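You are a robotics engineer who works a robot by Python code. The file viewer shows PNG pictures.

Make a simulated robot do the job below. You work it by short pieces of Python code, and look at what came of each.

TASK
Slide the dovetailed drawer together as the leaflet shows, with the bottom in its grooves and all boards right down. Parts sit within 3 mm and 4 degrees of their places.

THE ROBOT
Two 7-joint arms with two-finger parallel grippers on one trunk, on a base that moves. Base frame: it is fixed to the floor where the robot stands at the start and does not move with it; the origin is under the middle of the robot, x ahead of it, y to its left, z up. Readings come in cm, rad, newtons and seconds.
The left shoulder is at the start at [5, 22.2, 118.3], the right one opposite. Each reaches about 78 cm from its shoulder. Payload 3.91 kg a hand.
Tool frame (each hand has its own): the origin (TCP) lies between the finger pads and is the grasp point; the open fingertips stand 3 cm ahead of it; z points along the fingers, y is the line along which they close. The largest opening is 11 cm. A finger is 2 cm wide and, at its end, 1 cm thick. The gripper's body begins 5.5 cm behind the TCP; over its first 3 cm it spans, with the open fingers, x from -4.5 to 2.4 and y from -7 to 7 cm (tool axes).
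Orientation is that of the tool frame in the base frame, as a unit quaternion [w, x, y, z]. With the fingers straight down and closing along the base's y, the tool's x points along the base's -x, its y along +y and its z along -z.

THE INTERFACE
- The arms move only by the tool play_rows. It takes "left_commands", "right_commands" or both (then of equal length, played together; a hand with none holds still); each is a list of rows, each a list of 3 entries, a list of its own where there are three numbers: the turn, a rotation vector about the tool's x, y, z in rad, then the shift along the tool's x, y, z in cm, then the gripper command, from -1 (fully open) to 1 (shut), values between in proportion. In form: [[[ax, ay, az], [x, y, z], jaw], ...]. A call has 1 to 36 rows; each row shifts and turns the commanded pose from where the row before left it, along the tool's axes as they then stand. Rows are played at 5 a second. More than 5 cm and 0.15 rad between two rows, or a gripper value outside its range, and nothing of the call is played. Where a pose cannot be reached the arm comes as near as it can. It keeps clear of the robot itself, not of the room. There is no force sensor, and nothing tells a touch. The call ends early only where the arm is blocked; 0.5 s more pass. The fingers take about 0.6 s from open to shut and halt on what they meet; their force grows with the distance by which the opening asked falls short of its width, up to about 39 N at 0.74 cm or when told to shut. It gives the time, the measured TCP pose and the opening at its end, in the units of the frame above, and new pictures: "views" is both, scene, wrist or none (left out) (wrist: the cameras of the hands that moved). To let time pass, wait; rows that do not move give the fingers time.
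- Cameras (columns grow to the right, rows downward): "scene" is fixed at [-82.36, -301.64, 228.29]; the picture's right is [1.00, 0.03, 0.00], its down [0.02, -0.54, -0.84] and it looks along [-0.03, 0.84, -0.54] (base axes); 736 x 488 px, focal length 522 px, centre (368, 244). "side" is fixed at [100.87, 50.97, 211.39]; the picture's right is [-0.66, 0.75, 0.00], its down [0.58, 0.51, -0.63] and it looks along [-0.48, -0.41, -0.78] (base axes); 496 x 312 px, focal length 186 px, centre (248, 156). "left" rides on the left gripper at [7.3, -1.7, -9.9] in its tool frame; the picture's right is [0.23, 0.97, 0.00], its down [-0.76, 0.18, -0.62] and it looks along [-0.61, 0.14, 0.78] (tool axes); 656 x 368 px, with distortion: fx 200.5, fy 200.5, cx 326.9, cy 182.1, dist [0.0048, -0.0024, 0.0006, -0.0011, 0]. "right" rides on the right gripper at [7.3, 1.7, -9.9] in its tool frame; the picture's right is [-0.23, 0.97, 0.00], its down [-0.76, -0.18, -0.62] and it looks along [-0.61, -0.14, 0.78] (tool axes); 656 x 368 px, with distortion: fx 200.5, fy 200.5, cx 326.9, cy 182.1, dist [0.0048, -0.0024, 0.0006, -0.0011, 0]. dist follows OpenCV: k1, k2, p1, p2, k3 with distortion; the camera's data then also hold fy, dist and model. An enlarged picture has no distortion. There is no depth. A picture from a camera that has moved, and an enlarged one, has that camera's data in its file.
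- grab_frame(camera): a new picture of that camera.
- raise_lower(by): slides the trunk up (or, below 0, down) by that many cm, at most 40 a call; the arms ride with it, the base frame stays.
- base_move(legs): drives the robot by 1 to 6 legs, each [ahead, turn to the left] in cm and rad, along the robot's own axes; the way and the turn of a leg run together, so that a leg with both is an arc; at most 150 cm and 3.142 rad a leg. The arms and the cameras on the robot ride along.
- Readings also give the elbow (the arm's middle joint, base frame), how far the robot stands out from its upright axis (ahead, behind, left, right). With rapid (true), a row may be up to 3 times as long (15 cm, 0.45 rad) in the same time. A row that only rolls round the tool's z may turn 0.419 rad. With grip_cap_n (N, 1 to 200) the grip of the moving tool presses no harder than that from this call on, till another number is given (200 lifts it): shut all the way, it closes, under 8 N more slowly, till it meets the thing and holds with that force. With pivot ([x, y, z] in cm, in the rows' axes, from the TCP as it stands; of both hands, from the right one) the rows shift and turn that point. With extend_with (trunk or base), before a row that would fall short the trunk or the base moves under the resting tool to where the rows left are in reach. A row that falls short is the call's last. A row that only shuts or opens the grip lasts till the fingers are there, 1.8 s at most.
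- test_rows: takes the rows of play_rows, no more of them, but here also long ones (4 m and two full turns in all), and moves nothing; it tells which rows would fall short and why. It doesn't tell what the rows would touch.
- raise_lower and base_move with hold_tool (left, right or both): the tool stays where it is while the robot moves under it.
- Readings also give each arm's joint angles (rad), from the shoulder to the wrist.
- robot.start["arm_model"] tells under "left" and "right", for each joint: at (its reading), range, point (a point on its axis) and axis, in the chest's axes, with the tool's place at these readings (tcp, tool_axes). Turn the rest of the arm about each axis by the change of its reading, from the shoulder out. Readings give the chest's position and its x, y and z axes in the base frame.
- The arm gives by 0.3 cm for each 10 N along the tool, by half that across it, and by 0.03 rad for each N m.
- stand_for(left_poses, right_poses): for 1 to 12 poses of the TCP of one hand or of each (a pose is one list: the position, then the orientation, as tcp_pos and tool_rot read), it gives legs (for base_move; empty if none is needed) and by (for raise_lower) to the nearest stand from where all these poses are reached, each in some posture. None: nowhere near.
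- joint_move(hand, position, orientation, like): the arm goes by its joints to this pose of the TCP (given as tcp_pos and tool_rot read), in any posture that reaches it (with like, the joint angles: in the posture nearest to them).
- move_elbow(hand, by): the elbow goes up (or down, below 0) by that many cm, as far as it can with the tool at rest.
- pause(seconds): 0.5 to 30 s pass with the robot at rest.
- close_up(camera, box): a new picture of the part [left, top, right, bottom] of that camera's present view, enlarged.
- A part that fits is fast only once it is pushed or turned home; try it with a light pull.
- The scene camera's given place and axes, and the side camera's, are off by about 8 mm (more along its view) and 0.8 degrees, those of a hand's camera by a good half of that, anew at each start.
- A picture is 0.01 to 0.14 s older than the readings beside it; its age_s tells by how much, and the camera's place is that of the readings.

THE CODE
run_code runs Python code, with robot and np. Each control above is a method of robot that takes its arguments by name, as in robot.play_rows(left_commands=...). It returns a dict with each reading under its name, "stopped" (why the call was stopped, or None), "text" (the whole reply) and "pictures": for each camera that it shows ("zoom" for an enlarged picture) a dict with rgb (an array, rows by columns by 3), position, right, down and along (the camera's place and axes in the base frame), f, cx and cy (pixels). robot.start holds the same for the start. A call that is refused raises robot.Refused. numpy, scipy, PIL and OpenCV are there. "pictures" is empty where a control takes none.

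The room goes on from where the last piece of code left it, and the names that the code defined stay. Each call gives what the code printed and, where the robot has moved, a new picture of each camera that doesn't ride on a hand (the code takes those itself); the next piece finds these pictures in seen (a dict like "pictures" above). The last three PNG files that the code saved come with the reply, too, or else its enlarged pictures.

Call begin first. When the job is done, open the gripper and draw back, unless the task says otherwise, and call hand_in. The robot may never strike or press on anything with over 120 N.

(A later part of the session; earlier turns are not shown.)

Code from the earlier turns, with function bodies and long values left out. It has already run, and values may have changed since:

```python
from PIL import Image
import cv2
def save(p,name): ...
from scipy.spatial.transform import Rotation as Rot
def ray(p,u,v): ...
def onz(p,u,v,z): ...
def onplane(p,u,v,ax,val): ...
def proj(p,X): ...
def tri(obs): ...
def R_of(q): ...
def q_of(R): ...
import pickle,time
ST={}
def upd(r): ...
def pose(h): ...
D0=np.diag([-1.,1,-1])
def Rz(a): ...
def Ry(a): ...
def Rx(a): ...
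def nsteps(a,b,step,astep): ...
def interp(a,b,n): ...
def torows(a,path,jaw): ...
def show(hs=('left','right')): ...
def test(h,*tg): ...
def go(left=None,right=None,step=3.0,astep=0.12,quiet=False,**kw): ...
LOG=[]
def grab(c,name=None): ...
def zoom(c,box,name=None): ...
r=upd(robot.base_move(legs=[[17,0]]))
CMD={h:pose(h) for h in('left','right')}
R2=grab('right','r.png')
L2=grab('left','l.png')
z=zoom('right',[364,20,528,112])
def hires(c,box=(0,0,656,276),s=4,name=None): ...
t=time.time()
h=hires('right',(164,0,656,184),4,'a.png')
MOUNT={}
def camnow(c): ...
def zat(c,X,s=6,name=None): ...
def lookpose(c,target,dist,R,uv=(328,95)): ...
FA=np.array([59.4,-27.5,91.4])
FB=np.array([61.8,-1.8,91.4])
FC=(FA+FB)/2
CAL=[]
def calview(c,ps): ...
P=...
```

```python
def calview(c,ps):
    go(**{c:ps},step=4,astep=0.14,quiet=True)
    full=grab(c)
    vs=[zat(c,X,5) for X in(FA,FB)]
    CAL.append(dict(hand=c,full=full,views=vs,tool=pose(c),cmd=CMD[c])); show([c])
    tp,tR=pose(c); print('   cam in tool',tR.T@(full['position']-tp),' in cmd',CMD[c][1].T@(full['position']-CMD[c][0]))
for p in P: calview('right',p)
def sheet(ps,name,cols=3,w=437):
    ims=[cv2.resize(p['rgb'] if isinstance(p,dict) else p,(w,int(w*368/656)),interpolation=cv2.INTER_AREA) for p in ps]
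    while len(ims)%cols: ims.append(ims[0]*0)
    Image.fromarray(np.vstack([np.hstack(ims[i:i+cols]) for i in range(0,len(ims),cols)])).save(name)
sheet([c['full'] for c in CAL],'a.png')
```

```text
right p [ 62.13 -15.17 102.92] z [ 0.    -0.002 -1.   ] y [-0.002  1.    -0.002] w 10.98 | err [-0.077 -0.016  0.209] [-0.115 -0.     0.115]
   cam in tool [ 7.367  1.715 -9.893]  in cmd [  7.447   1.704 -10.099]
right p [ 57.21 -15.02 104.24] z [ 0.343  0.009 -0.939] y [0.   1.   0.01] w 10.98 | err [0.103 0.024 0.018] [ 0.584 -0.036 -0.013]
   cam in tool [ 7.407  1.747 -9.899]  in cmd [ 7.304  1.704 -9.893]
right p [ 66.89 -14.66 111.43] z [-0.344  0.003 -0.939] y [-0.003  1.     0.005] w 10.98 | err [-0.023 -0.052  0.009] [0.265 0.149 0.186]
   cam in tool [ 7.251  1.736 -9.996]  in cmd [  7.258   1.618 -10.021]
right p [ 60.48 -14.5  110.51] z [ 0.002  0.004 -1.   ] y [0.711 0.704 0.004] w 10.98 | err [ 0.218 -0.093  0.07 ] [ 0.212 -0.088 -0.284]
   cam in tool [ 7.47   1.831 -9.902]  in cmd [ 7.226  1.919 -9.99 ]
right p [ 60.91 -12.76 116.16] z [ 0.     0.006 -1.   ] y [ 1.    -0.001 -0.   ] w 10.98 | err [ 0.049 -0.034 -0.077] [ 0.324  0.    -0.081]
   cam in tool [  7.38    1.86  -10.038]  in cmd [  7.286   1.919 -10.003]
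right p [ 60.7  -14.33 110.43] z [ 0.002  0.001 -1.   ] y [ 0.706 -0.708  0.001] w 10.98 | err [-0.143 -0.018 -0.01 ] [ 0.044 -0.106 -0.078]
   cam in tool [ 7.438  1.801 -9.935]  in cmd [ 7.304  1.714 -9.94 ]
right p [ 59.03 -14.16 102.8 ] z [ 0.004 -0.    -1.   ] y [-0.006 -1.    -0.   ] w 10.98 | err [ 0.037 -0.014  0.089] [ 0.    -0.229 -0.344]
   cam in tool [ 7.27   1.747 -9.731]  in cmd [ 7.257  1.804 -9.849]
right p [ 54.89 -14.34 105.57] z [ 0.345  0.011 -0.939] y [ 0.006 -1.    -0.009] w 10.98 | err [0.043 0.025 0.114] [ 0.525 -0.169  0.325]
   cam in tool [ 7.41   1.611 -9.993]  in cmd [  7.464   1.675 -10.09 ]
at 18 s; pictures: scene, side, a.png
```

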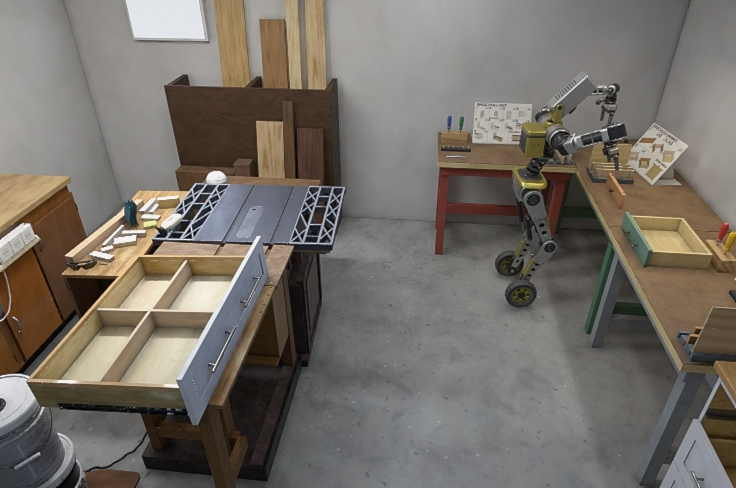

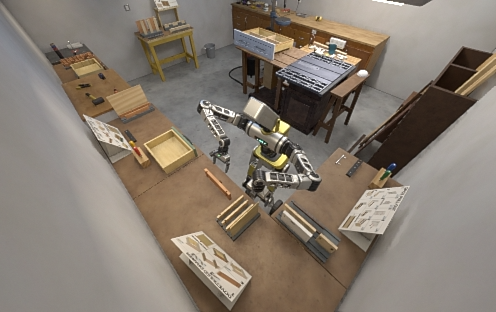

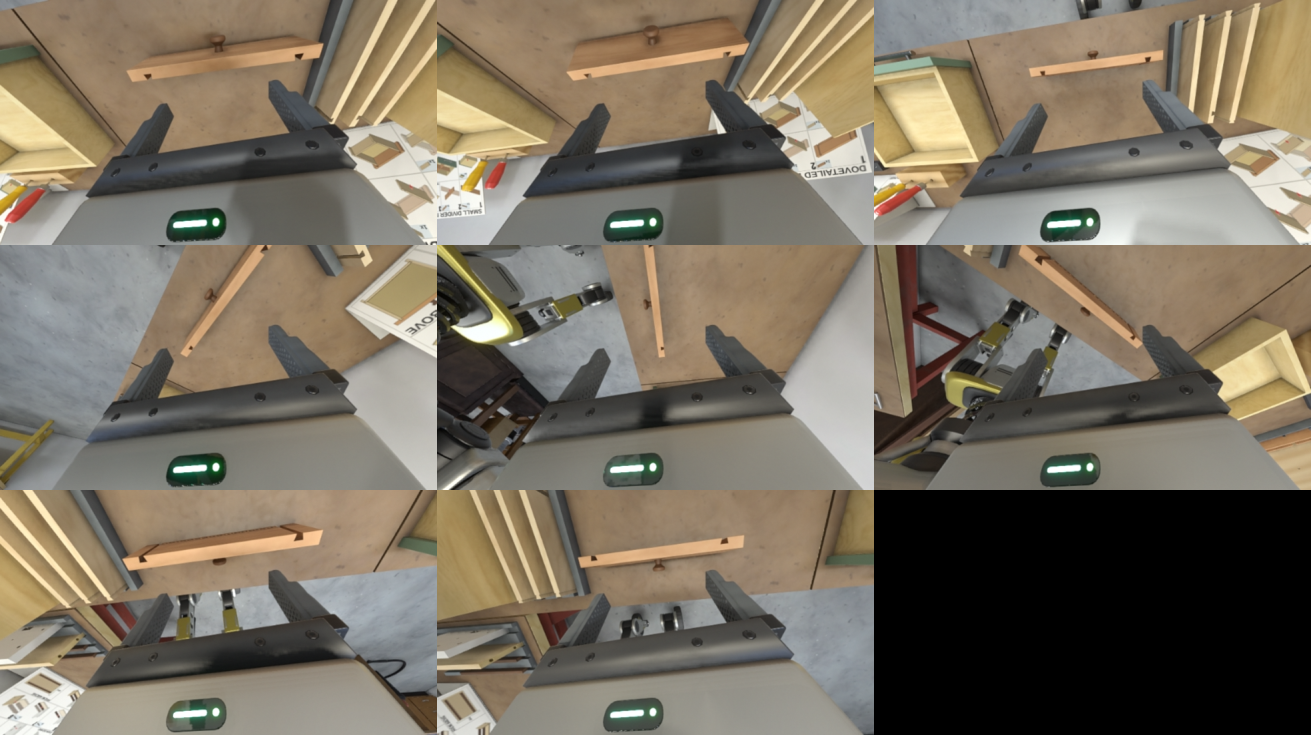

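```python
P=[lookpose('right',FC+[0,0,-4],26,Ry(15)@Rz(-180)@D0),lookpose('right',FC+[0,0,-2],28,Rx(20)@Rz(-180)@D0)]
for p in P: print(p[0])
calview('right',P[0])
zat('right',FA+[0,0,-5],4,'a.png');zat('right',FB+[0,0,-5],4,'b.png')
calview('right',P[1])
sheet([c['full'] for c in CAL[-2:]],'c.png',2,656)
```

```text
[ 63.95  -14.365 102.214]
[ 60.506 -20.336 105.537]
right p [ 64.   -14.27 102.29] z [-0.262  0.003 -0.965] y [ 0.003 -1.    -0.004] w 10.98 | err [0.05  0.095 0.076] [0.257 0.174 0.197]
   cam in tool [ 7.348  1.68  -9.751]  in cmd [ 7.414  1.585 -9.81 ]
right p [ 60.49 -20.19 105.5 ] z [ 0.005  0.348 -0.937] y [ 0.005 -0.937 -0.348] w 10.98 | err [-0.016  0.146 -0.037] [ 0.394 -0.378  0.166]
   cam in tool [ 7.363  1.714 -9.942]  in cmd [ 7.304  1.621 -9.884]
at 20 s; pictures: scene, side, a.png, b.png, c.png
```

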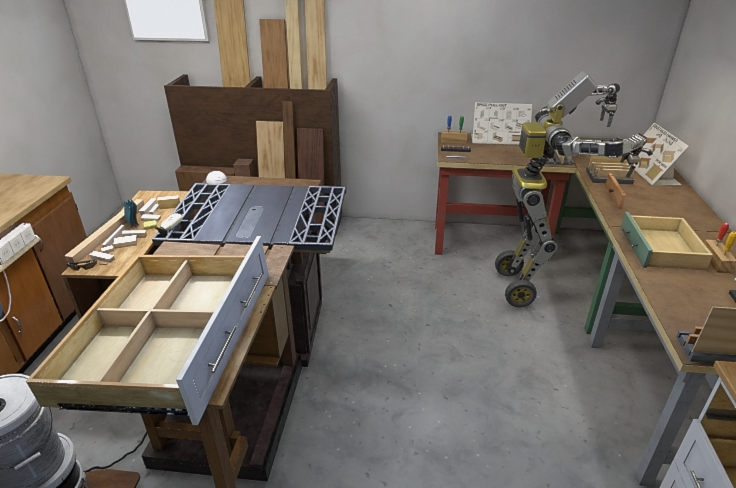

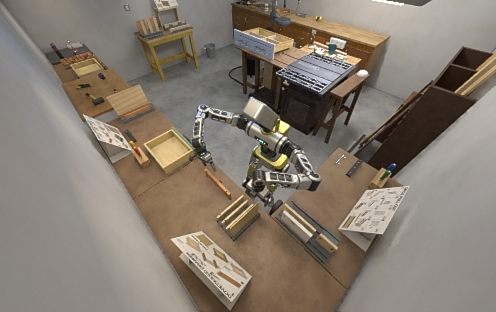

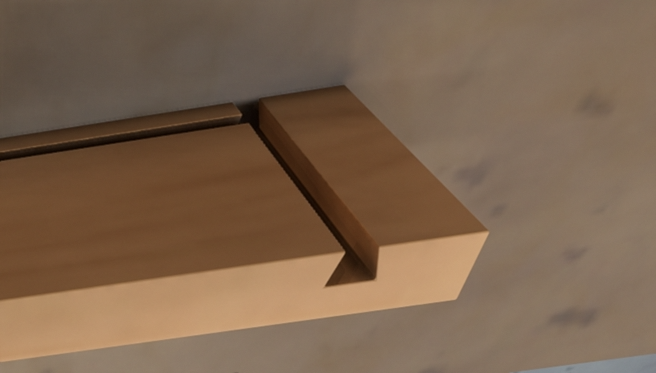

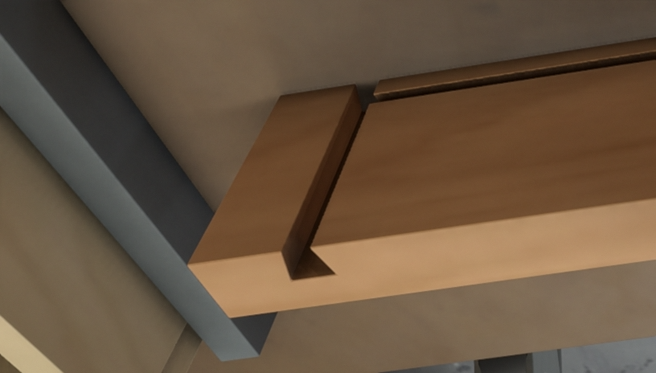

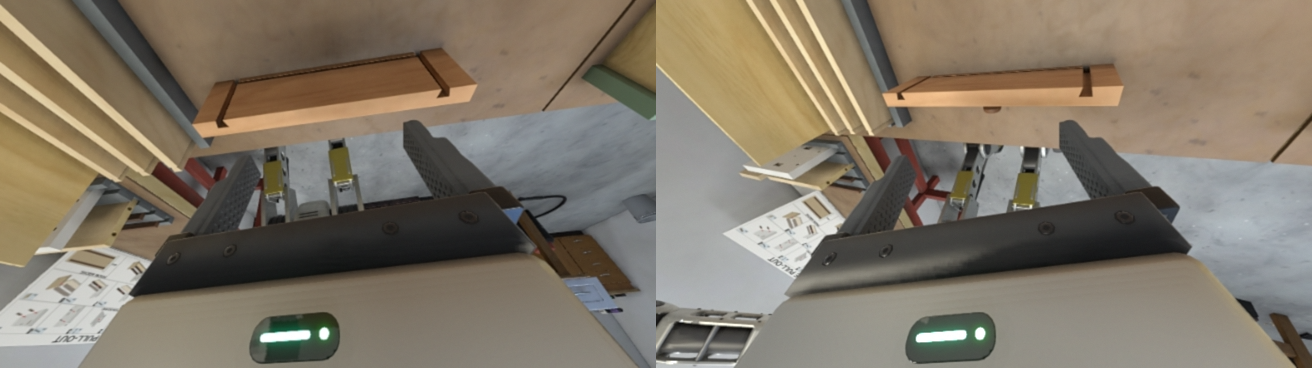

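```python
go(right=([52,-45,112],Rz(-180)@D0),left=([58,0,116],D0),step=4)
P=[lookpose('left',FC,32,Ry(20)@D0),lookpose('left',FC,22,D0),lookpose('left',FC,24,Ry(-20)@D0),lookpose('left',FC,32,Rz(45)@D0),
   lookpose('left',FC,36,Rz(90)@D0),lookpose('left',FC,32,Rz(135)@D0),lookpose('left',FC,22,Rz(179)@D0),lookpose('left',FC,26,Ry(-20)@Rz(179)@D0),lookpose('left',FC+[0,0,-4],26,Ry(12)@Rz(179)@D0),lookpose('left',FC+[0,0,-2],28,Rx(-20)@Rz(179)@D0)]
test('left',*P);
```

```text
left p [ 57.98   0.07 116.13] z [ 0.002 -0.002 -1.   ] y [-0.006  1.    -0.002] w 11.01 | err [-0.02  0.07  0.13] [-0.115 -0.115  0.344]
right p [ 52.02 -45.05 111.79] z [ 0.004  0.006 -1.   ] y [-0.002 -1.    -0.006] w 10.98 | err [ 0.02 -0.05 -0.21] [ 0.344 -0.229 -0.115]
left hand would fall short: row 2, 3, 10, 11, 19 (row 2: joint 2 at its end (1 is at the shoulder); short by 5.8 cm and 0.105 rad; another posture of the arm reaches the last pose; with extend_with the robot looks for a place from which the rows are in reach)
at 22 s; pictures: scene, side
```

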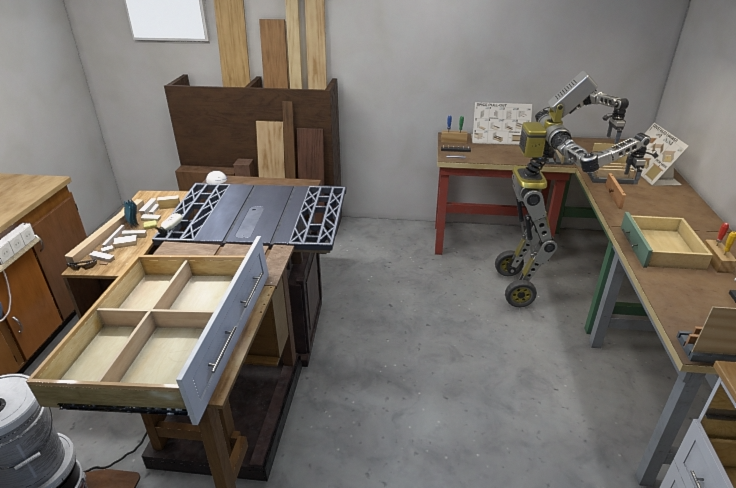

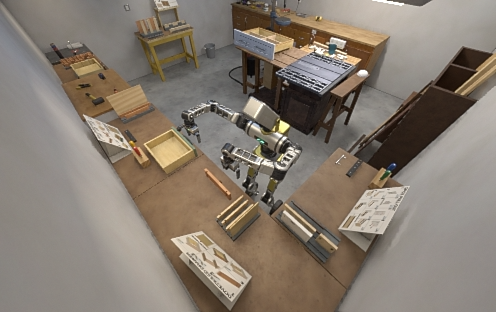

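```python
FL=FC+[0.7,8,0]
P=[lookpose('left',FL,32,Ry(10)@D0),lookpose('left',FL,24,D0),lookpose('left',FL,25,Ry(-20)@D0),lookpose('left',FL,32,Rz(45)@D0),
   lookpose('left',FL,34,Rx(-10)@Rz(90)@D0),lookpose('left',FL,32,Rz(135)@D0),lookpose('left',FL,24,Rz(179)@D0),lookpose('left',FL,26,Ry(-20)@Rz(179)@D0),lookpose('left',FL+[0,0,-4],28,Ry(5)@Rz(179)@D0),lookpose('left',FC+[0,0,-2],30,Rx(-25)@Rz(179)@D0)]
for p in P: print(p[0])
test('left',*P);
```

```text
[ 64.361  -7.085 112.239]
[ 62.708  -6.564 104.729]
[ 57.498  -6.629 105.228]
[ 61.181  -7.385 112.454]
[ 61.866  -3.749 114.228]
[ 62.035  -6.769 112.454]
[ 59.89   -6.711 104.729]
[ 55.231  -6.59  105.43 ]
[ 62.401  -6.468 104.561]
[ 60.706  -6.294 106.603]
every row is in reach
at 22 s; pictures: scene, side
```

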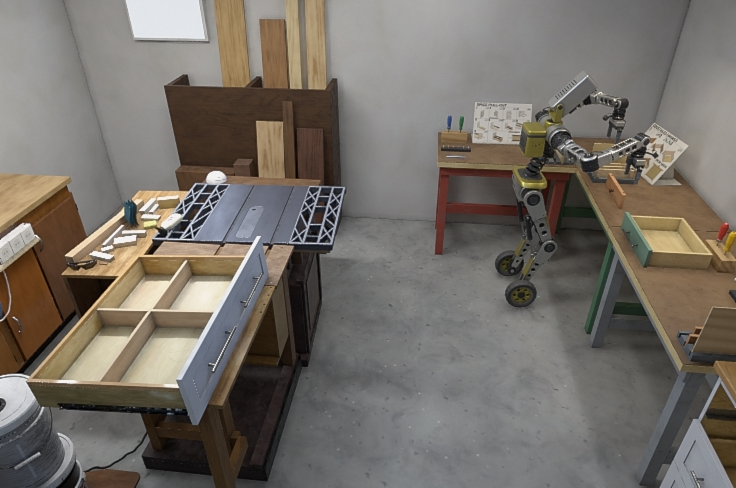

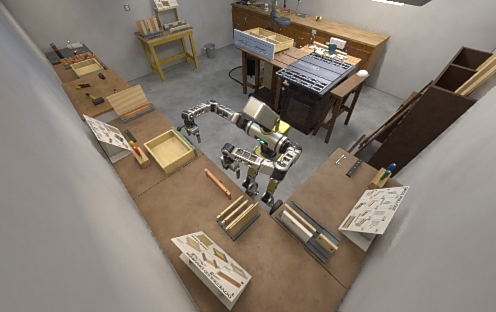

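```python
for p in P: calview('left',p)
sheet([c['full'] for c in CAL[-10:]],'a.png',4,400)
pickle.dump(CAL,open('cal.pkl','wb'))
```

```text
left p [ 64.37  -6.87 112.3 ] z [-0.173  0.004 -0.985] y [0.004 1.    0.004] w 11.01 | err [0.009 0.215 0.061] [ 0.208 -0.016 -0.248]
   cam in tool [ 7.404 -1.524 -9.912]  in cmd [ 7.414 -1.325 -9.965]
left p [ 62.73  -6.53 104.68] z [ 0.002 -0.002 -1.   ] y [ 0.004  1.    -0.002] w 11.01 | err [ 0.022  0.034 -0.049] [-0.115 -0.115 -0.229]
   cam in tool [ 7.394 -1.479 -9.882]  in cmd [ 7.398 -1.396 -9.821]
left p [ 57.53  -6.5  105.29] z [ 0.344 -0.002 -0.939] y [ 0.     1.    -0.002] w 11.01 | err [0.032 0.129 0.062] [-0.113 -0.149 -0.02 ]
   cam in tool [ 7.392 -1.707 -9.813]  in cmd [ 7.365 -1.561 -9.845]
left p [ 61.12  -7.3  112.47] z [-0.002 -0.005 -1.   ] y [-0.706  0.708 -0.002] w 11.01 | err [-0.061  0.085  0.016] [-0.299  0.124 -0.078]
   cam in tool [ 7.262 -1.644 -9.969]  in cmd [  7.195  -1.509 -10.026]
left p [ 61.88  -3.69 114.13] z [-0.001 -0.17  -0.985] y [-1.    -0.001  0.002] w 11.01 | err [ 0.014  0.059 -0.098] [0.183 0.088 0.074]
   cam in tool [  7.408  -1.646 -10.016]  in cmd [ 7.362 -1.684 -9.904]
left p [ 62.06  -6.7  112.38] z [-0.004  0.002 -1.   ] y [-0.705 -0.709  0.002] w 11.01 | err [ 0.025  0.069 -0.074] [0.088 0.212 0.184]
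   cam in tool [ 7.202 -1.68  -9.929]  in cmd [ 7.202 -1.785 -9.826]
left p [ 59.84  -6.62 104.71] z [-0.004  0.    -1.   ] y [-0.02 -1.    0.  ] w 11.01 | err [-0.05   0.091 -0.019] [ 0.002  0.229 -0.146]
   cam in tool [ 7.222 -2.025 -9.809]  in cmd [ 7.214 -2.098 -9.761]
left p [ 55.17  -6.58 105.36] z [ 0.344  0.001 -0.939] y [-0.015 -1.    -0.007] w 11.01 | err [-0.061  0.01  -0.07 ] [ 0.041 -0.149  0.077]
   cam in tool [ 7.346 -1.752 -9.819]  in cmd [ 7.238 -1.756 -9.795]
left p [ 62.43  -6.31 104.33] z [-0.094 -0.003 -0.996] y [-0.018 -1.     0.005] w 11.01 | err [ 0.029  0.158 -0.231] [-0.183  0.389 -0.024]
   cam in tool [  7.263  -1.89  -10.186]  in cmd [ 7.379 -2.077 -9.903]
left p [ 60.46  -6.13 106.51] z [ 0.    -0.418 -0.908] y [-0.018 -0.908  0.418] w 11.01 | err [-0.246  0.164 -0.093] [ 0.29  -0.027 -0.05 ]
   cam in tool [ 7.369 -1.772 -9.889]  in cmd [ 7.122 -1.898 -9.883]
at 36 s; pictures: scene, side, a.png
```

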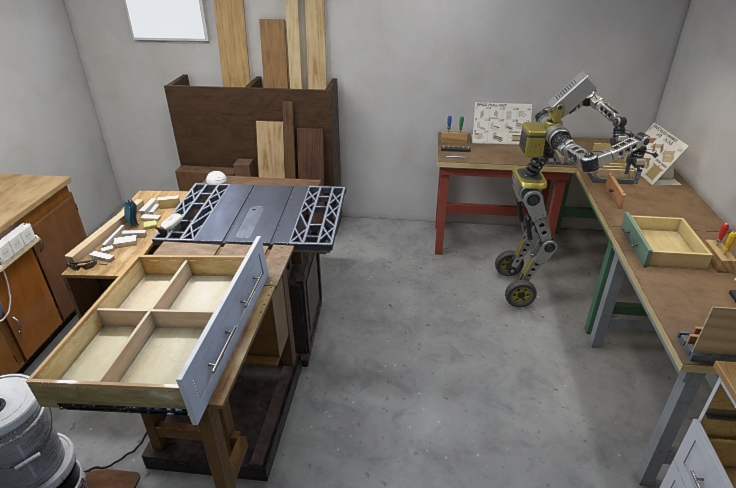

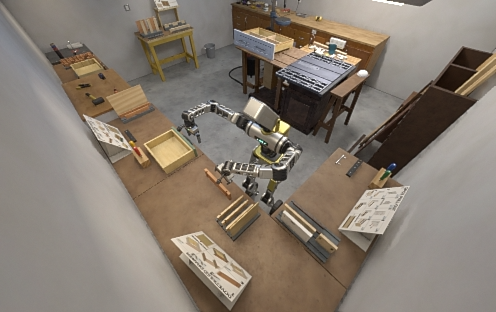

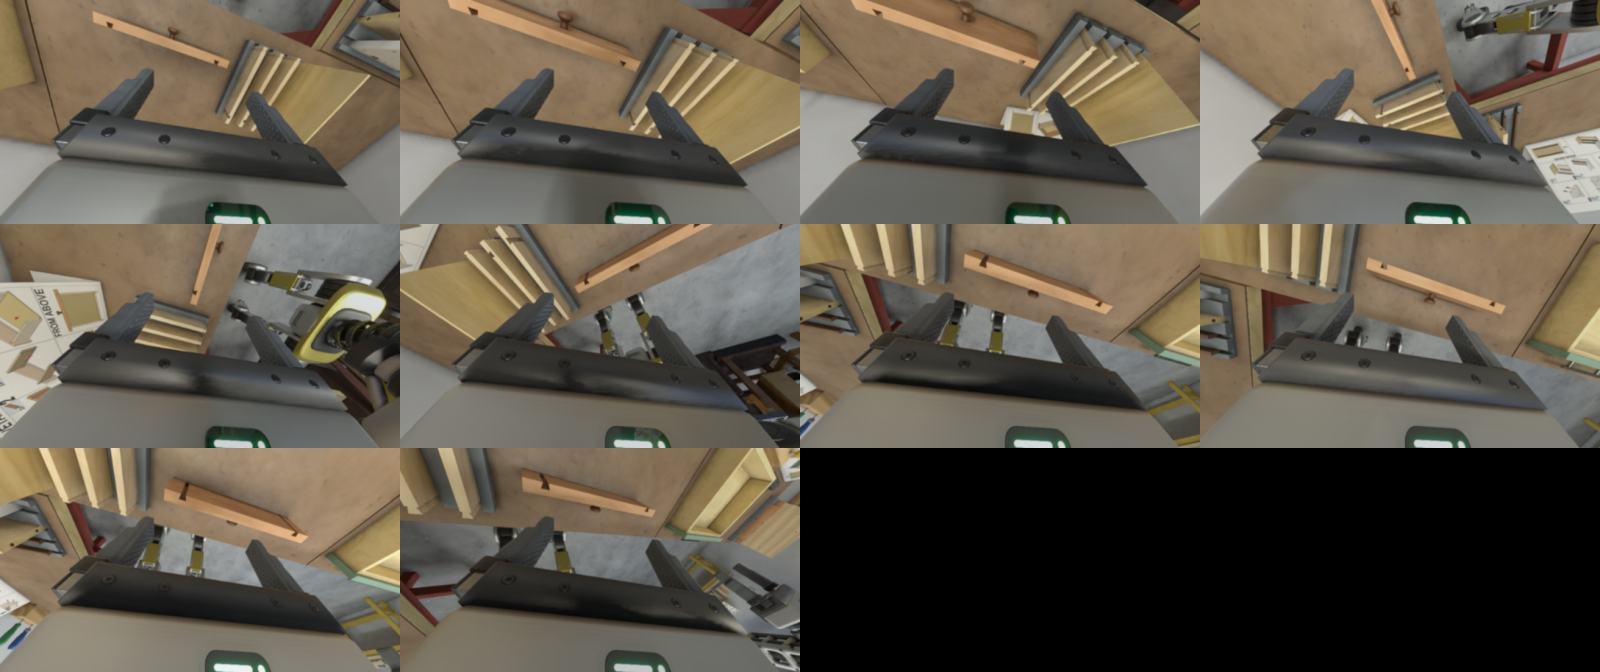

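```python
idx=[i for i,p in enumerate(LOG) if p is CAL[8]['views'][1]][0]
za,zb=LOG[idx+1],LOG[idx+2]
for u,v in [(489,232),(457,299),(379,245),(376,278),(324,287),(345,252)]: print(onz(za,u,v,91.4))
for u,v in [(188,265),(231,317),(281,251),(291,280),(336,274),(311,248)]: print(onz(zb,u,v,91.4))
pa=onz(za,489,232,91.4); print(onplane(za,344,86,0,pa[0]))
pa=onz(zb,188,265,91.4); print(onplane(zb,281,96,0,pa[0]))
```

```text
[ 60.513 -29.113  91.4  ]
[ 58.723 -28.964  91.4  ]
[ 60.843 -26.506  91.4  ]
[ 59.916 -26.669  91.4  ]
[ 59.992 -25.4    91.4  ]
[ 60.863 -25.713  91.4  ]
[63.408 -0.118 91.4  ]
[61.613  0.029 91.4  ]
[63.176 -2.688 91.4  ]
[62.3   -2.349 91.4  ]
[62.166 -3.607 91.4  ]
[63.061 -3.479 91.4  ]
[ 60.513 -29.095  82.545]
[63.408 -0.178 82.609]
at 36 s; pictures: none, as the robot has not moved
```

```python
from scipy.optimize import least_squares
from scipy.ndimage import map_coordinates, gaussian_filter
def rv(x): return Rot.from_rotvec(x).as_matrix()
def camRT(p): return np.array(p['position'],float),Rot.from_matrix(np.stack([p['right'],p['down'],p['along']],1)).as_matrix()
def pin(p,C,X):
    c=(X-C[0])@C[1]; return np.stack([p['cx']+p['f']*c[...,0]/c[...,2],p['cy']+p['f']*c[...,1]/c[...,2]],-1)
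def grads(p):
    if '_g' not in p:
        a=np.log(p['rgb'].astype(np.float32)+20)
        p['_g']=(np.stack([gaussian_filter(a[...,k],1.2,order=(0,1)) for k in range(3)]),np.stack([gaussian_filter(a[...,k],1.2,order=(1,0)) for k in range(3)]))
    return p['_g']
def gnorm(p,pts,n):
    gx,gy=grads(p); s=0
    for k in range(3):
        co=[pts[...,1],pts[...,0]]
        s=s+(map_coordinates(gx[k],co,order=1)*n[...,0]+map_coordinates(gy[k],co,order=1)*n[...,1])**2
    return np.sqrt(s)
def samples(p,C,E,sp=6):
    out=[];Hh,W=p['rgb'].shape[:2]
    for i,(A,B) in enumerate(E):
        ts=np.linspace(0,1,600); X=A+(B-A)*ts[:,None]; zc=(X-C[0])@C[1][:,2]
        uv=pin(p,C,X); ok=(zc>2)&(uv[:,0]>8)&(uv[:,0]<W-8)&(uv[:,1]>8)&(uv[:,1]<Hh-8)
        if ok.sum()<3: continue
        a,b=uv[ok][0],uv[ok][-1]; L=np.linalg.norm(b-a)
        if L<12: continue
        t=(b-a)/L; n=np.array([-t[1],t[0]]); k=int(min(25,max(3,L/sp)))
        for s in np.linspace(4,L-4,k): out.append((i,*(a+t*s),*n))
    return np.array(out).reshape(-1,5)
def coarse(p,C,E,r=40):
    s=samples(p,C,E)
    if len(s)<8: return np.zeros(2),0
    d=np.stack(np.meshgrid(np.arange(-r,r+1,1.5),np.arange(-r,r+1,1.5)),-1).reshape(-1,2)
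    g=np.minimum(gnorm(p,s[None,:,1:3]+d[:,None],s[None,:,3:5]),0.08)
    w=1/np.sqrt(np.bincount(s[:,0].astype(int))[s[:,0].astype(int)]); sc=(g*w).sum(1)/w.sum()
    return d[sc.argmax()],sc.max()
def findedges(p,C,E,r=4,off=(0,0),thr=0.012):
    s=samples(p,C,E)
    if len(s)==0: return np.zeros((0,3))
    o=np.arange(-r,r+.01,.25); n=s[:,3:5]; t=np.stack([n[:,1],-n[:,0]],1); b=s[:,1:3]+off
    g=sum(gnorm(p,b[:,None]+k*t[:,None]+o[None,:,None]*n[:,None],n[:,None]) for k in(-1.5,0,1.5))/3
    j=g.argmax(1); gm=g.max(1); ok=(j>0)&(j<len(o)-1)&(gm>thr)
    w=np.maximum(g-0.7*gm[:,None],0)*(abs(o[None]-o[j][:,None])<2.1); oo=(w*o).sum(1)/(w.sum(1)+1e-9)
    return np.column_stack([s[:,0],b+n*oo[:,None]])[ok]
def eres(p,C,E,ob):
    if len(ob)==0: return np.zeros(0)
    E=np.asarray(E); i=ob[:,0].astype(int)
    N=np.cross((E[:,0]-C[0])@C[1],(E[:,1]-C[0])@C[1]); N=N/np.linalg.norm(N[:,:2],axis=1)[:,None]
    return (N[i,0]*(ob[:,1]-p['cx'])+N[i,1]*(ob[:,2]-p['cy'])+N[i,2]*p['f'])
def draw(p,C,E,ob=None,col=(0,255,0),img=None):
    im=p['rgb'].copy() if img is None else img
    for A,B in E:
        X=A+(B-A)*np.linspace(0,1,40)[:,None]; X=X[(X-C[0])@C[1][:,2]>2]
        if len(X)<2: continue
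        uv=np.clip(pin(p,C,X[[0,-1]]),-2e4,2e4)
        cv2.line(im,tuple((uv[0]*16).astype(int).tolist()),tuple((uv[1]*16).astype(int).tolist()),col,1,cv2.LINE_AA,4)
    if ob is not None:
        for _,u,v in ob: cv2.circle(im,(int(u*16),int(v*16)),20,(255,0,0),-1,cv2.LINE_AA,4)
    return im
def loop(pts): return [(pts[i],pts[(i+1)%len(pts)]) for i in range(len(pts))]
def front_local(d,cl=None):
    L,T,Hh,S,n,w,dp=d
    pts=[(-T,-L/2),(0,-L/2),(0,-S-n),(-dp,-S-w),(-dp,-S+w),(0,-S+n),(0,S-n),(-dp,S-w),(-dp,S+w),(0,S+n),(0,L/2),(-T,L/2)]
    return np.array(loop([(a,b,Hh) for a,b in pts]),float)
def place(E,x,y,z,yaw): return E@Rz(yaw).T+[x,y,z]
FD=np.array([29.1,1.8,8.85,11.5,.4,.63,.9]); FP=np.array([61.96,-14.6,82.55,-5.7])
E=place(front_local(FD),*FP)
ims=[]
for c in CAL:
    c['obs']=[]
    for p in c['views']:
        C=camRT(p); off,sc=coarse(p,C,E,60)
        ob=findedges(p,C,E,6,off) if sc>0.02 else np.zeros((0,3))
        c['obs'].append(ob); ims.append(draw(p,C,E,ob)); print(off,round(sc,3),len(ob),end=' | ')
    print()
sheet(ims,'a.png',6,300)
```

```text
[-18.  -19.5] 0.068 105 | [ 12.  -22.5] 0.066 107 | 
[-18.  -19.5] 0.067 100 | [ 13.5 -24. ] 0.065 105 | 
[-12.   -7.5] 0.08 88 | [  7.5 -13.5] 0.077 94 | 
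[-10.5  -6. ] 0.08 81 | [  6.  -25.5] 0.066 82 | 
[-4.5  1.5] 0.08 74 | [ -9. -24.] 0.074 59 | 
[-1.5  6. ] 0.08 84 | [-19.5  -4.5] 0.08 105 | 
[9.  7.5] 0.08 122 | [1.5 7.5] 0.08 109 | 
[9.  4.5] 0.08 108 | [-10.5   9. ] 0.08 97 | 
[1.5 0. ] 0.08 111 | [-3.  0.] 0.08 105 | 
[9. 0.] 0.077 117 | [-4.5  1.5] 0.08 89 | 
[ -9.  -43.5] 0.055 103 | [ 40.5 -27. ] 0.065 89 | 
[ -6. -60.] 0.034 68 | [ 54. -39.] 0.047 76 | 
[ -9. -60.] 0.035 58 | [ 49.5 -39. ] 0.055 70 | 
[ 21.  -55.5] 0.044 14 | [ 33.  -16.5] 0.065 83 | 
[15.   7.5] 0.078 50 | [21. -9.] 0.074 79 | 
[ 55.5 -40.5] 0.046 67 | [ 6. -9.] 0.073 90 | 
[ 37.5 -15. ] 0.064 96 | [-12. -33.] 0.059 90 | 
[ 48. -15.] 0.065 93 | [  0.  -28.5] 0.059 107 | 
[ 45. -18.] 0.066 95 | [ -9.  -34.5] 0.055 87 | 
[ 22.5 -16.5] 0.072 83 | [-13.5 -28.5] 0.055 78 |
at 36 s; pictures: a.png
```

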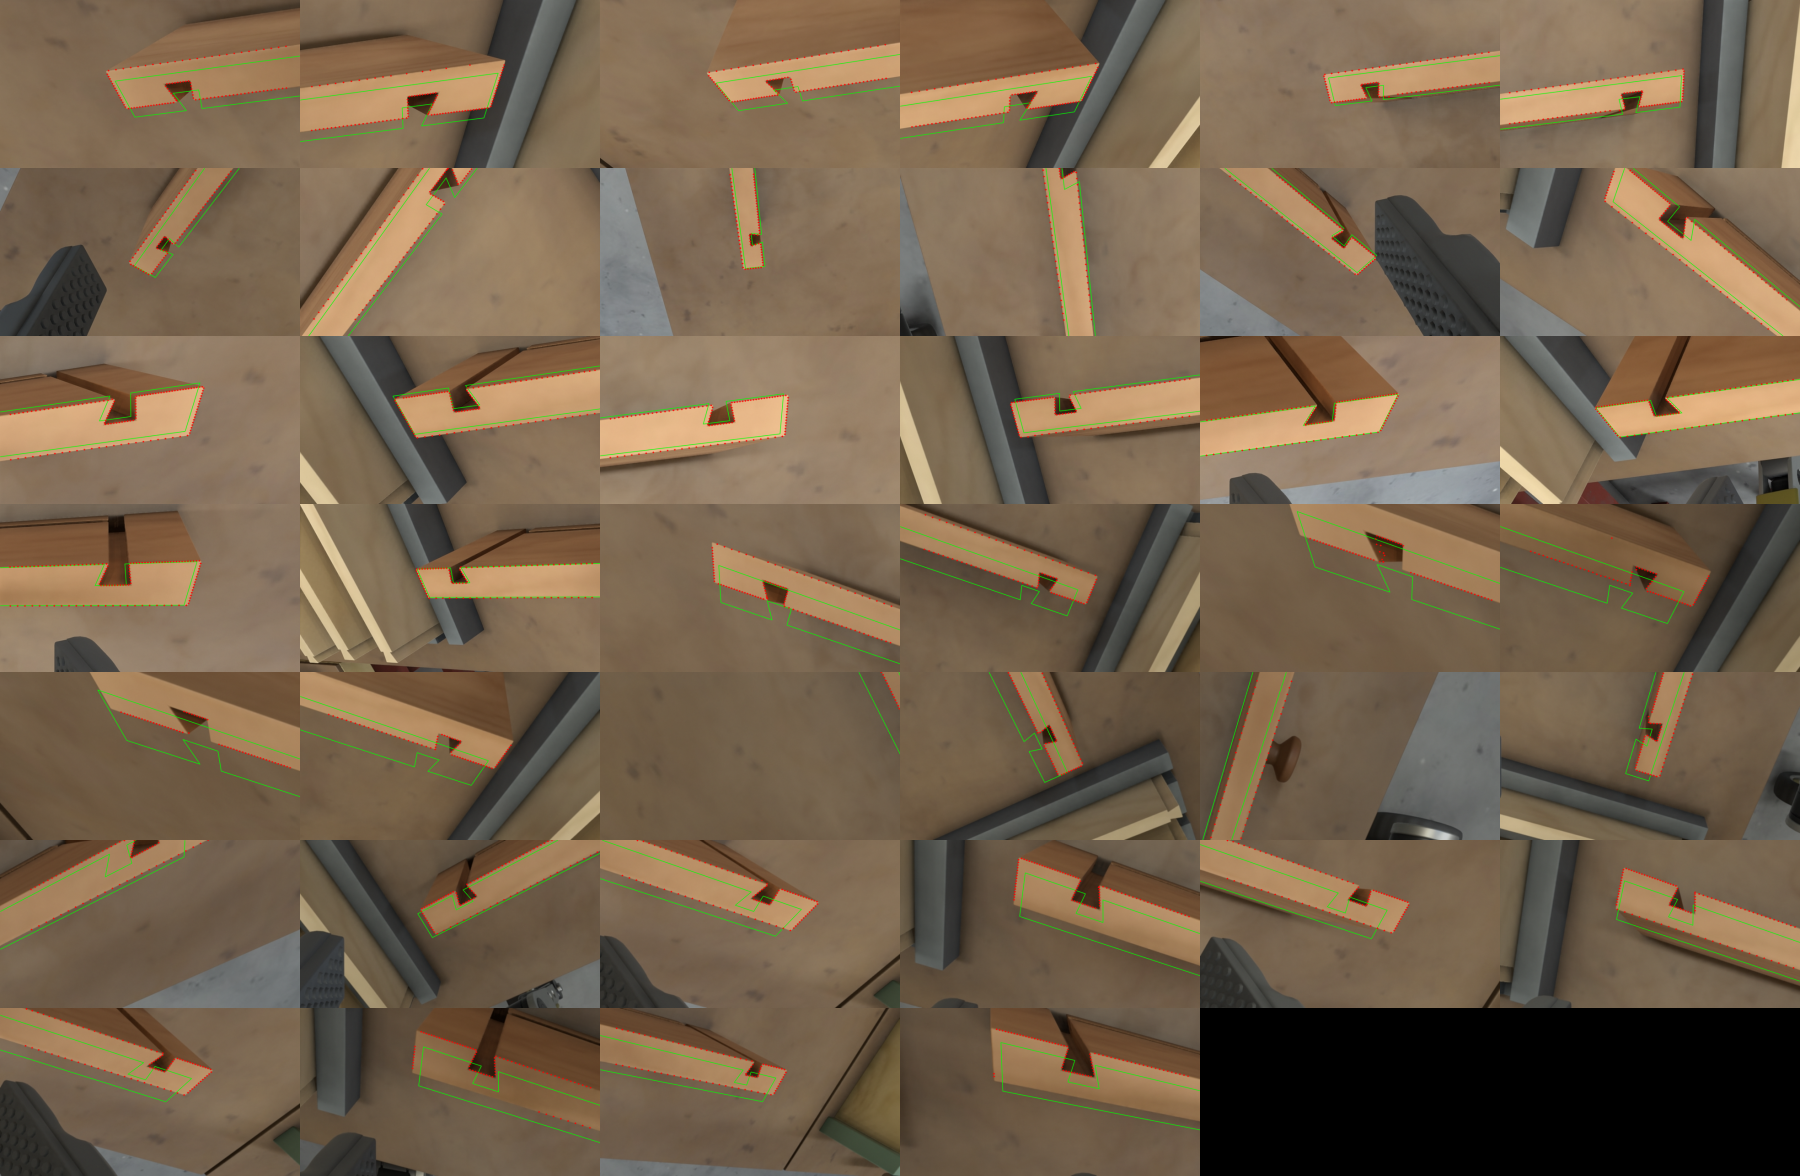

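```python
NOM={}
for h in('left','right'):
    cs=[c for c in CAL if c['hand']==h]
    ps=[c['tool'][1].T@(camRT(c['full'])[0]-c['tool'][0]) for c in cs]
    Rs=Rot.from_matrix([c['tool'][1].T@camRT(c['full'])[1] for c in cs])
    NOM[h]=(np.array([7.3,1.7 if h=='right' else -1.7,-9.9])*.5+.5*np.mean(ps,0),Rs.mean().as_matrix())
    print(h,NOM[h][0],np.std(ps,0),np.degrees((Rs.mean().inv()*Rs).as_rotvec().std(0)))
def toolest(p):
    h=p['hand'];C=camRT(p);R1_=C[1]@NOM[h][1].T; R=Rot.from_matrix([R1_,p['tool'][1]]).mean().as_matrix()
    return (C[0]-R@NOM[h][0]+p['tool'][0])/2,R
for c in CAL: c['T']=toolest(c['full'])
def camof(T,M,d=np.zeros(6)):
    R=rv(d[3:])@T[1]; return T[0]+d[:3]+R@M[0],R@M[1]
def unpack(x):
    fp=np.array([x[0],x[1],x[2],x[3]]); fd=np.array([x[4],x[5],8.85,*x[6:10]])
    M={h:(NOM[h][0]+x[10+6*i:13+6*i],rv(x[13+6*i:16+6*i])@NOM[h][1]) for i,h in enumerate(('left','right'))}
    return fp,fd,M,x[22:].reshape(-1,6)
def soft(r,s=1.0): return np.sign(r)*s*np.sqrt(np.log1p((r/s)**2))
def res(x):
    fp,fd,M,d=unpack(x);E=place(front_local(fd),*fp);out=[]
    for c,di in zip(CAL,d):
        C=camof(c['T'],M[c['hand']],di)
        for p,ob in zip(c['views'],c['obs']): out.append(soft(eres(p,C,E,ob),SS)/1.5)
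        out.append(di[:3]/0.07);out.append(di[3:]/0.002)
    out.append(x[10:22]/np.tile([.5]*3+[.01]*3,2))
    return np.concatenate(out)
x=np.r_[FP,FD[[0,1,3,4,5,6]],np.zeros(12+6*len(CAL))]
for it,(SS,rr) in enumerate([(10,6),(2,3),(1,3)]):
    sol=least_squares(res,x,x_scale='jac',max_nfev=12);x=sol.x
    fp,fd,M,d=unpack(x);E=place(front_local(fd),*fp)
    rms=[]
    for c,di in zip(CAL,d):
        C=camof(c['T'],M[c['hand']],di); c['obs']=[findedges(p,C,E,rr) for p in c['views']]
        rms.append(np.median(abs(np.concatenate([eres(p,C,E,ob) for p,ob in zip(c['views'],c['obs'])]))))
    print(fp,fd,x[10:22],np.median(rms),max(rms))
print(d[:,:3].std(0),np.degrees(d[:,3:].std(0)))
cov=np.linalg.inv(sol.jac.T@sol.jac);print(np.sqrt(np.diag(cov))[:22])
for c,di in zip(CAL,d): print(c['hand'],c['T'][0]+di[:3]-c['cmd'][0],np.degrees(Rot.from_matrix(rv(di[3:])@c['T'][1]@c['cmd'][1].T).as_rotvec()),di[:3])
```

```text
left [ 7.313 -1.706 -9.911] [0.076 0.153 0.109] [0.077 0.049 0.064]
right [ 7.335  1.722 -9.904] [0.065 0.069 0.095] [0.085 0.056 0.098]
[ 61.751 -14.589  82.439  -5.365] [30.019  1.878  8.85  11.913  0.405  0.649  0.929] [-0.742 -0.254  0.107  0.002 -0.004  0.002 -0.131  0.024 -0.387  0.001  0.004 -0.006] 0.12300853963409963 0.2634660185808002
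[ 61.744 -14.589  82.437  -5.366] [30.     1.879  8.85  11.905  0.402  0.652  0.929] [-0.838 -0.286  0.129  0.001 -0.     0.002 -0.121  0.027 -0.364  0.002  0.004 -0.006] 0.10652194345765054 0.2573522200727325
[ 61.732 -14.585  82.43   -5.455] [29.947  1.874  8.85  11.886  0.401  0.651  0.926] [-0.787 -0.318  0.245 -0.001 -0.003  0.003 -0.161  0.034 -0.32   0.002  0.004 -0.004] 0.10070225701563729 0.15864028313444578
[0.036 0.043 0.046] [0.043 0.03  0.135]
[0.021 0.023 0.077 0.164 0.096 0.006 0.038 0.004 0.004 0.004 0.074 0.042 0.116 0.001 0.003 0.003 0.064 0.046 0.111 0.001 0.002 0.003]
right [-0.089  0.     0.159] [-0.132  0.002  0.03 ] [ 0.006  0.022 -0.043]
right [0.091 0.045 0.056] [ 0.495 -0.026  0.073] [0.02  0.005 0.051]
right [ 0.044 -0.019  0.141] [ 0.249  0.153 -0.045] [0.01  0.03  0.102]
right [0.156 0.025 0.05 ] [ 0.208 -0.045  0.181] [-0.055  0.027 -0.017]
right [ 0.07  -0.063  0.004] [ 0.273  0.062 -0.085] [-0.044 -0.053  0.015]
right [-0.034 -0.006 -0.046] [ 0.18  -0.143 -0.104] [ 0.043 -0.003 -0.048]
right [-0.     0.036 -0.042] [ 0.081 -0.12  -0.26 ] [ 0.005  0.06  -0.051]
right [0.074 0.085 0.112] [ 0.484 -0.155  0.235] [ 0.013  0.01  -0.057]
right [ 0.066  0.127 -0.02 ] [0.135 0.129 0.054] [ 0.028  0.01  -0.019]
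right [-0.052  0.064  0.038] [ 0.295 -0.329  0.105] [-0.05  -0.078  0.056]
left [-0.071  0.247 -0.015] [ 0.169 -0.06  -0.183] [-0.043 -0.058 -0.088]
left [-0.035  0.148 -0.011] [-0.143 -0.081 -0.25 ] [-0.013 -0.001  0.055]
left [ 0.055  0.104 -0.023] [-0.061 -0.173 -0.097] [ 0.042 -0.025 -0.028]
left [-0.03   0.172  0.06 ] [-0.209  0.094 -0.036] [0.033 0.043 0.012]
left [-0.035  0.052 -0.032] [ 0.184  0.092 -0.071] [-0.018  0.034  0.008]
left [-0.044  0.069 -0.076] [0.077 0.195 0.312] [-0.024 -0.03  -0.009]
left [-0.08   0.258 -0.071] [ 0.016  0.233 -0.089] [ 0.016  0.001 -0.003]
left [-0.04   0.113 -0.087] [ 0.118 -0.151  0.063] [-0.01   0.08   0.021]
left [-0.019  0.169 -0.107] [-0.164  0.359 -0.071] [-0.043 -0.084 -0.01 ]
left [-0.133  0.193 -0.06 ] [ 0.191 -0.073  0.024] [0.084 0.009 0.054]
at 36 s; pictures: none, as the robot has not moved
```

```python
def gn(f,x,it=8,eps=1e-5):
    for _ in range(it):
        r=f(x);J=np.stack([(f(x+eps*e)-r)/eps for e in np.eye(len(x))],1)
        dx=np.linalg.lstsq(J,-r,rcond=None)[0];x=x+dx
        if abs(dx).max()<1e-5:break
    return x,np.sqrt(np.diag(np.linalg.pinv(J.T@J)))
SS=100
for k in range(3):
    fp,fd,M,d=unpack(x);E=place(front_local(fd),*fp)
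    for c,di in zip(CAL,d):
        C=camof(c['T'],M[c['hand']],di); obs=[findedges(p,C,E,3) for p in c['views']]
        c['obs']=[ob[abs(eres(p,C,E,ob))<0.6] for p,ob in zip(c['views'],obs)]
    x,sd=gn(res,x,4); fp,fd,M,d=unpack(x); print(fp,fd,x[10:22],(res(x)**2).sum())
print(d[:,:3].std(0),np.degrees(d[:,3:].std(0)))
MT=M; FP=fp.copy(); FD=fd.copy()
ims=[]
for h in('left','right'):
    for sg in(-1,1):
        tp,tR=pose(h); p=zat(h,tp+tR@[0,sg*5.5,2],5)
        w=ST[h+'_width']/2
        Ef=np.array(loop([(-1,sg*w,3),(1,sg*w,3),(1,sg*w,-1),(-1,sg*w,-1)]),float)
        im=draw(p,MT[h],Ef); im=draw(p,NOM[h],Ef,col=(255,0,0),img=im); ims.append(im)
sheet(ims,'a.png',2,656)
```

```text
[ 61.731 -14.583  82.432  -5.463] [29.935  1.873  8.85  11.882  0.399  0.651  0.925] [-0.786 -0.328  0.261 -0.001 -0.003  0.003 -0.172  0.029 -0.317  0.001  0.005 -0.004] 100.92670083112012
[ 61.73  -14.581  82.433  -5.479] [29.93   1.873  8.85  11.881  0.399  0.651  0.925] [-0.785 -0.328  0.265 -0.001 -0.003  0.004 -0.176  0.024 -0.314  0.001  0.005 -0.004] 99.69032443155047
[ 61.73  -14.581  82.433  -5.481] [29.931  1.873  8.85  11.881  0.399  0.651  0.925] [-0.785 -0.327  0.265 -0.001 -0.003  0.004 -0.176  0.025 -0.315  0.001  0.005 -0.004] 99.5359627580838
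[0.036 0.043 0.044] [0.04  0.03  0.136]
at 36 s; pictures: a.png
```

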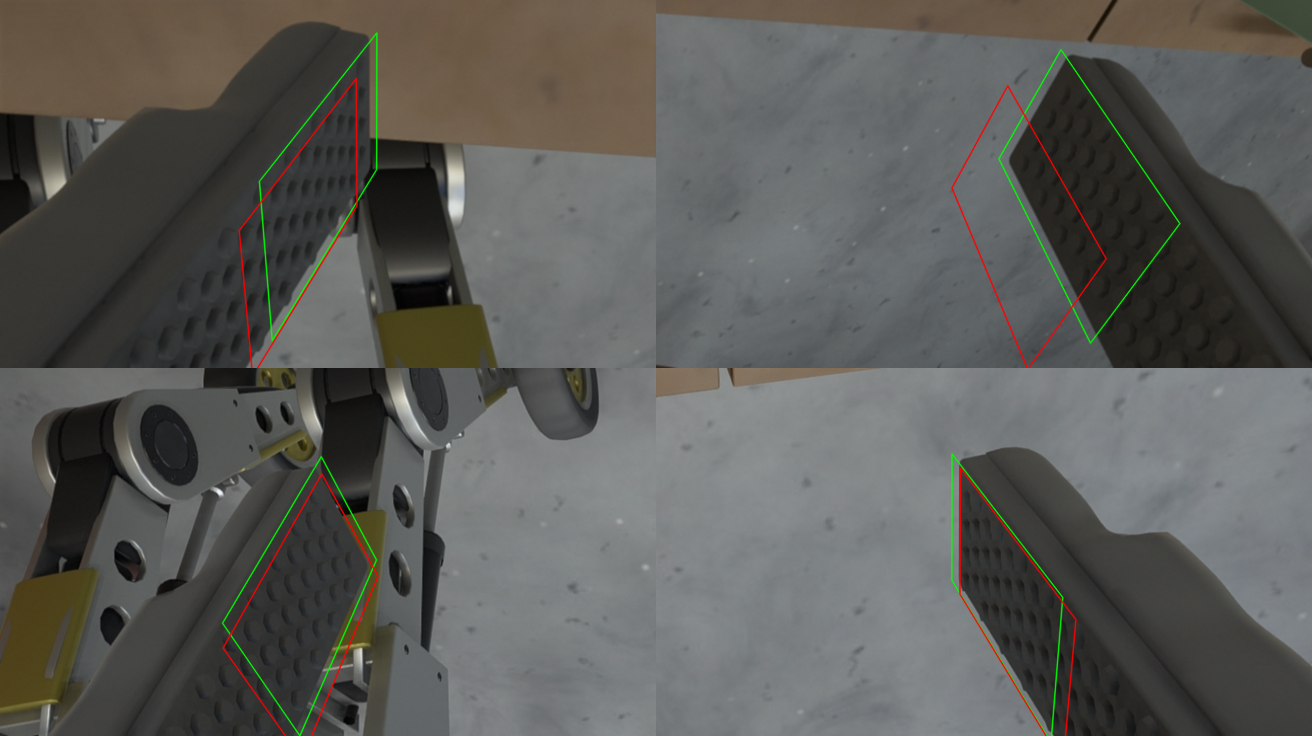

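```python
MOUNT=MT
def cam(p): return camof(toolest(p),MT[p['hand']])
def cp(p):
    C=cam(p);q=dict(p);q.update(position=C[0],right=C[1][:,0],down=C[1][:,1],along=C[1][:,2]);return q
Y0=-5.5
go(left=([62,0,113],Rz(180+Y0)@D0),step=4)
go(left=([66,11,110],Rz(180+Y0)@D0),step=4)
V1=[grab('left','a.png'),zat('left',[57,13,91],4,'b.png'),zat('left',[77,12,91],3,'c.png')]
```

```text
left p [ 62.     0.15 112.92] z [ 0.006  0.004 -1.   ] y [-0.098 -0.995 -0.004] w 11.01 | err [ 0.    0.15 -0.08] [ 0.212 -0.354 -0.116]
left p [ 65.93  11.01 110.18] z [ 0.002 -0.    -1.   ] y [-0.098 -0.995 -0.   ] w 11.01 | err [-0.07  0.01  0.18] [-0.005 -0.114 -0.116]
at 38 s; pictures: scene, side, a.png, b.png, c.png
```

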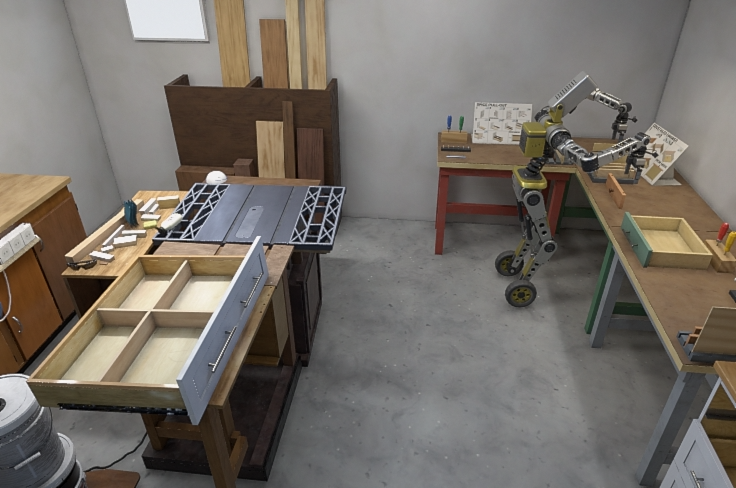

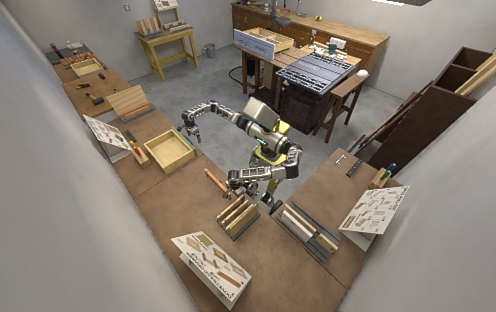

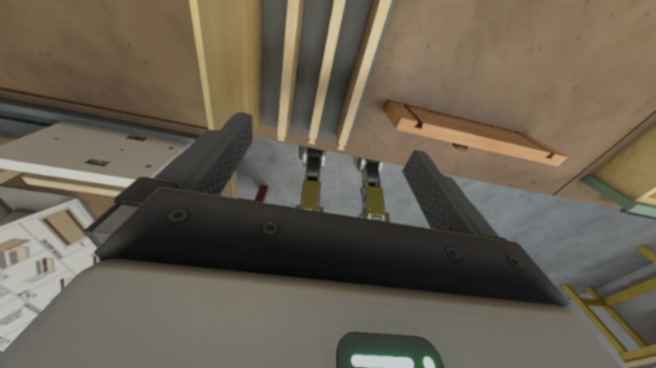

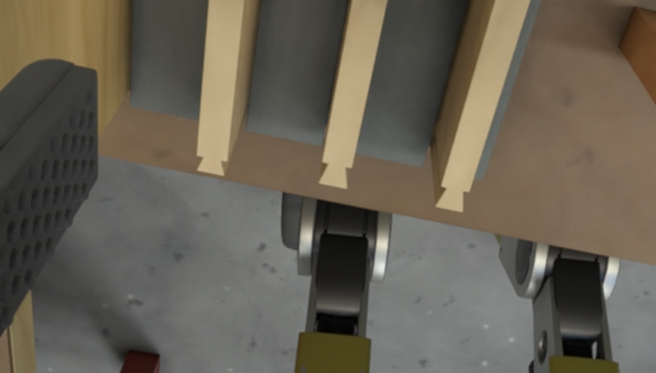

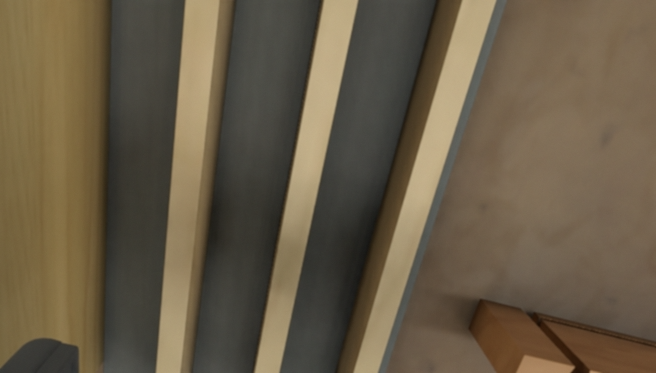

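```python
go(left=([75,9,110],Ry(-8)@Rz(180+Y0)@D0),step=4)
V2=[grab('left'),zat('left',[57,13,91],5),zat('left',[79,11,91],2.5,'a.png')]
go(left=([56,11,108],Rz(180+Y0)@D0),step=4)
V3=[grab('left'),zat('left',[57.5,13,91],4,'b.png')]
go(left=([64,4,112],Rx(15)@Ry(-20)@Rz(180+Y0)@D0),step=4)
V4=[grab('left','c.png'),zat('left',[57.5,13,91],4),zat('left',[79,11,91],3),zat('left',[57.5,21,102],4),zat('left',[79,20,102],3)]
```

```text
left p [ 74.8    8.99 109.81] z [ 0.136 -0.001 -0.991] y [-0.097 -0.995 -0.013] w 11.01 | err [-0.2  -0.01 -0.19] [-0.021  0.19  -0.134]
left p [ 55.84  11.19 107.85] z [ 0.006 -0.002 -1.   ] y [-0.094 -0.996  0.002] w 11.01 | err [-0.16  0.19 -0.15] [-0.131 -0.338  0.113]
left p [ 64.04   4.07 111.86] z [ 0.344  0.244 -0.907] y [-0.087 -0.953 -0.29 ] w 11.01 | err [ 0.04  0.07 -0.14] [ 0.003 -0.164  0.152]
at 42 s; pictures: scene, side, a.png, b.png, c.png
```

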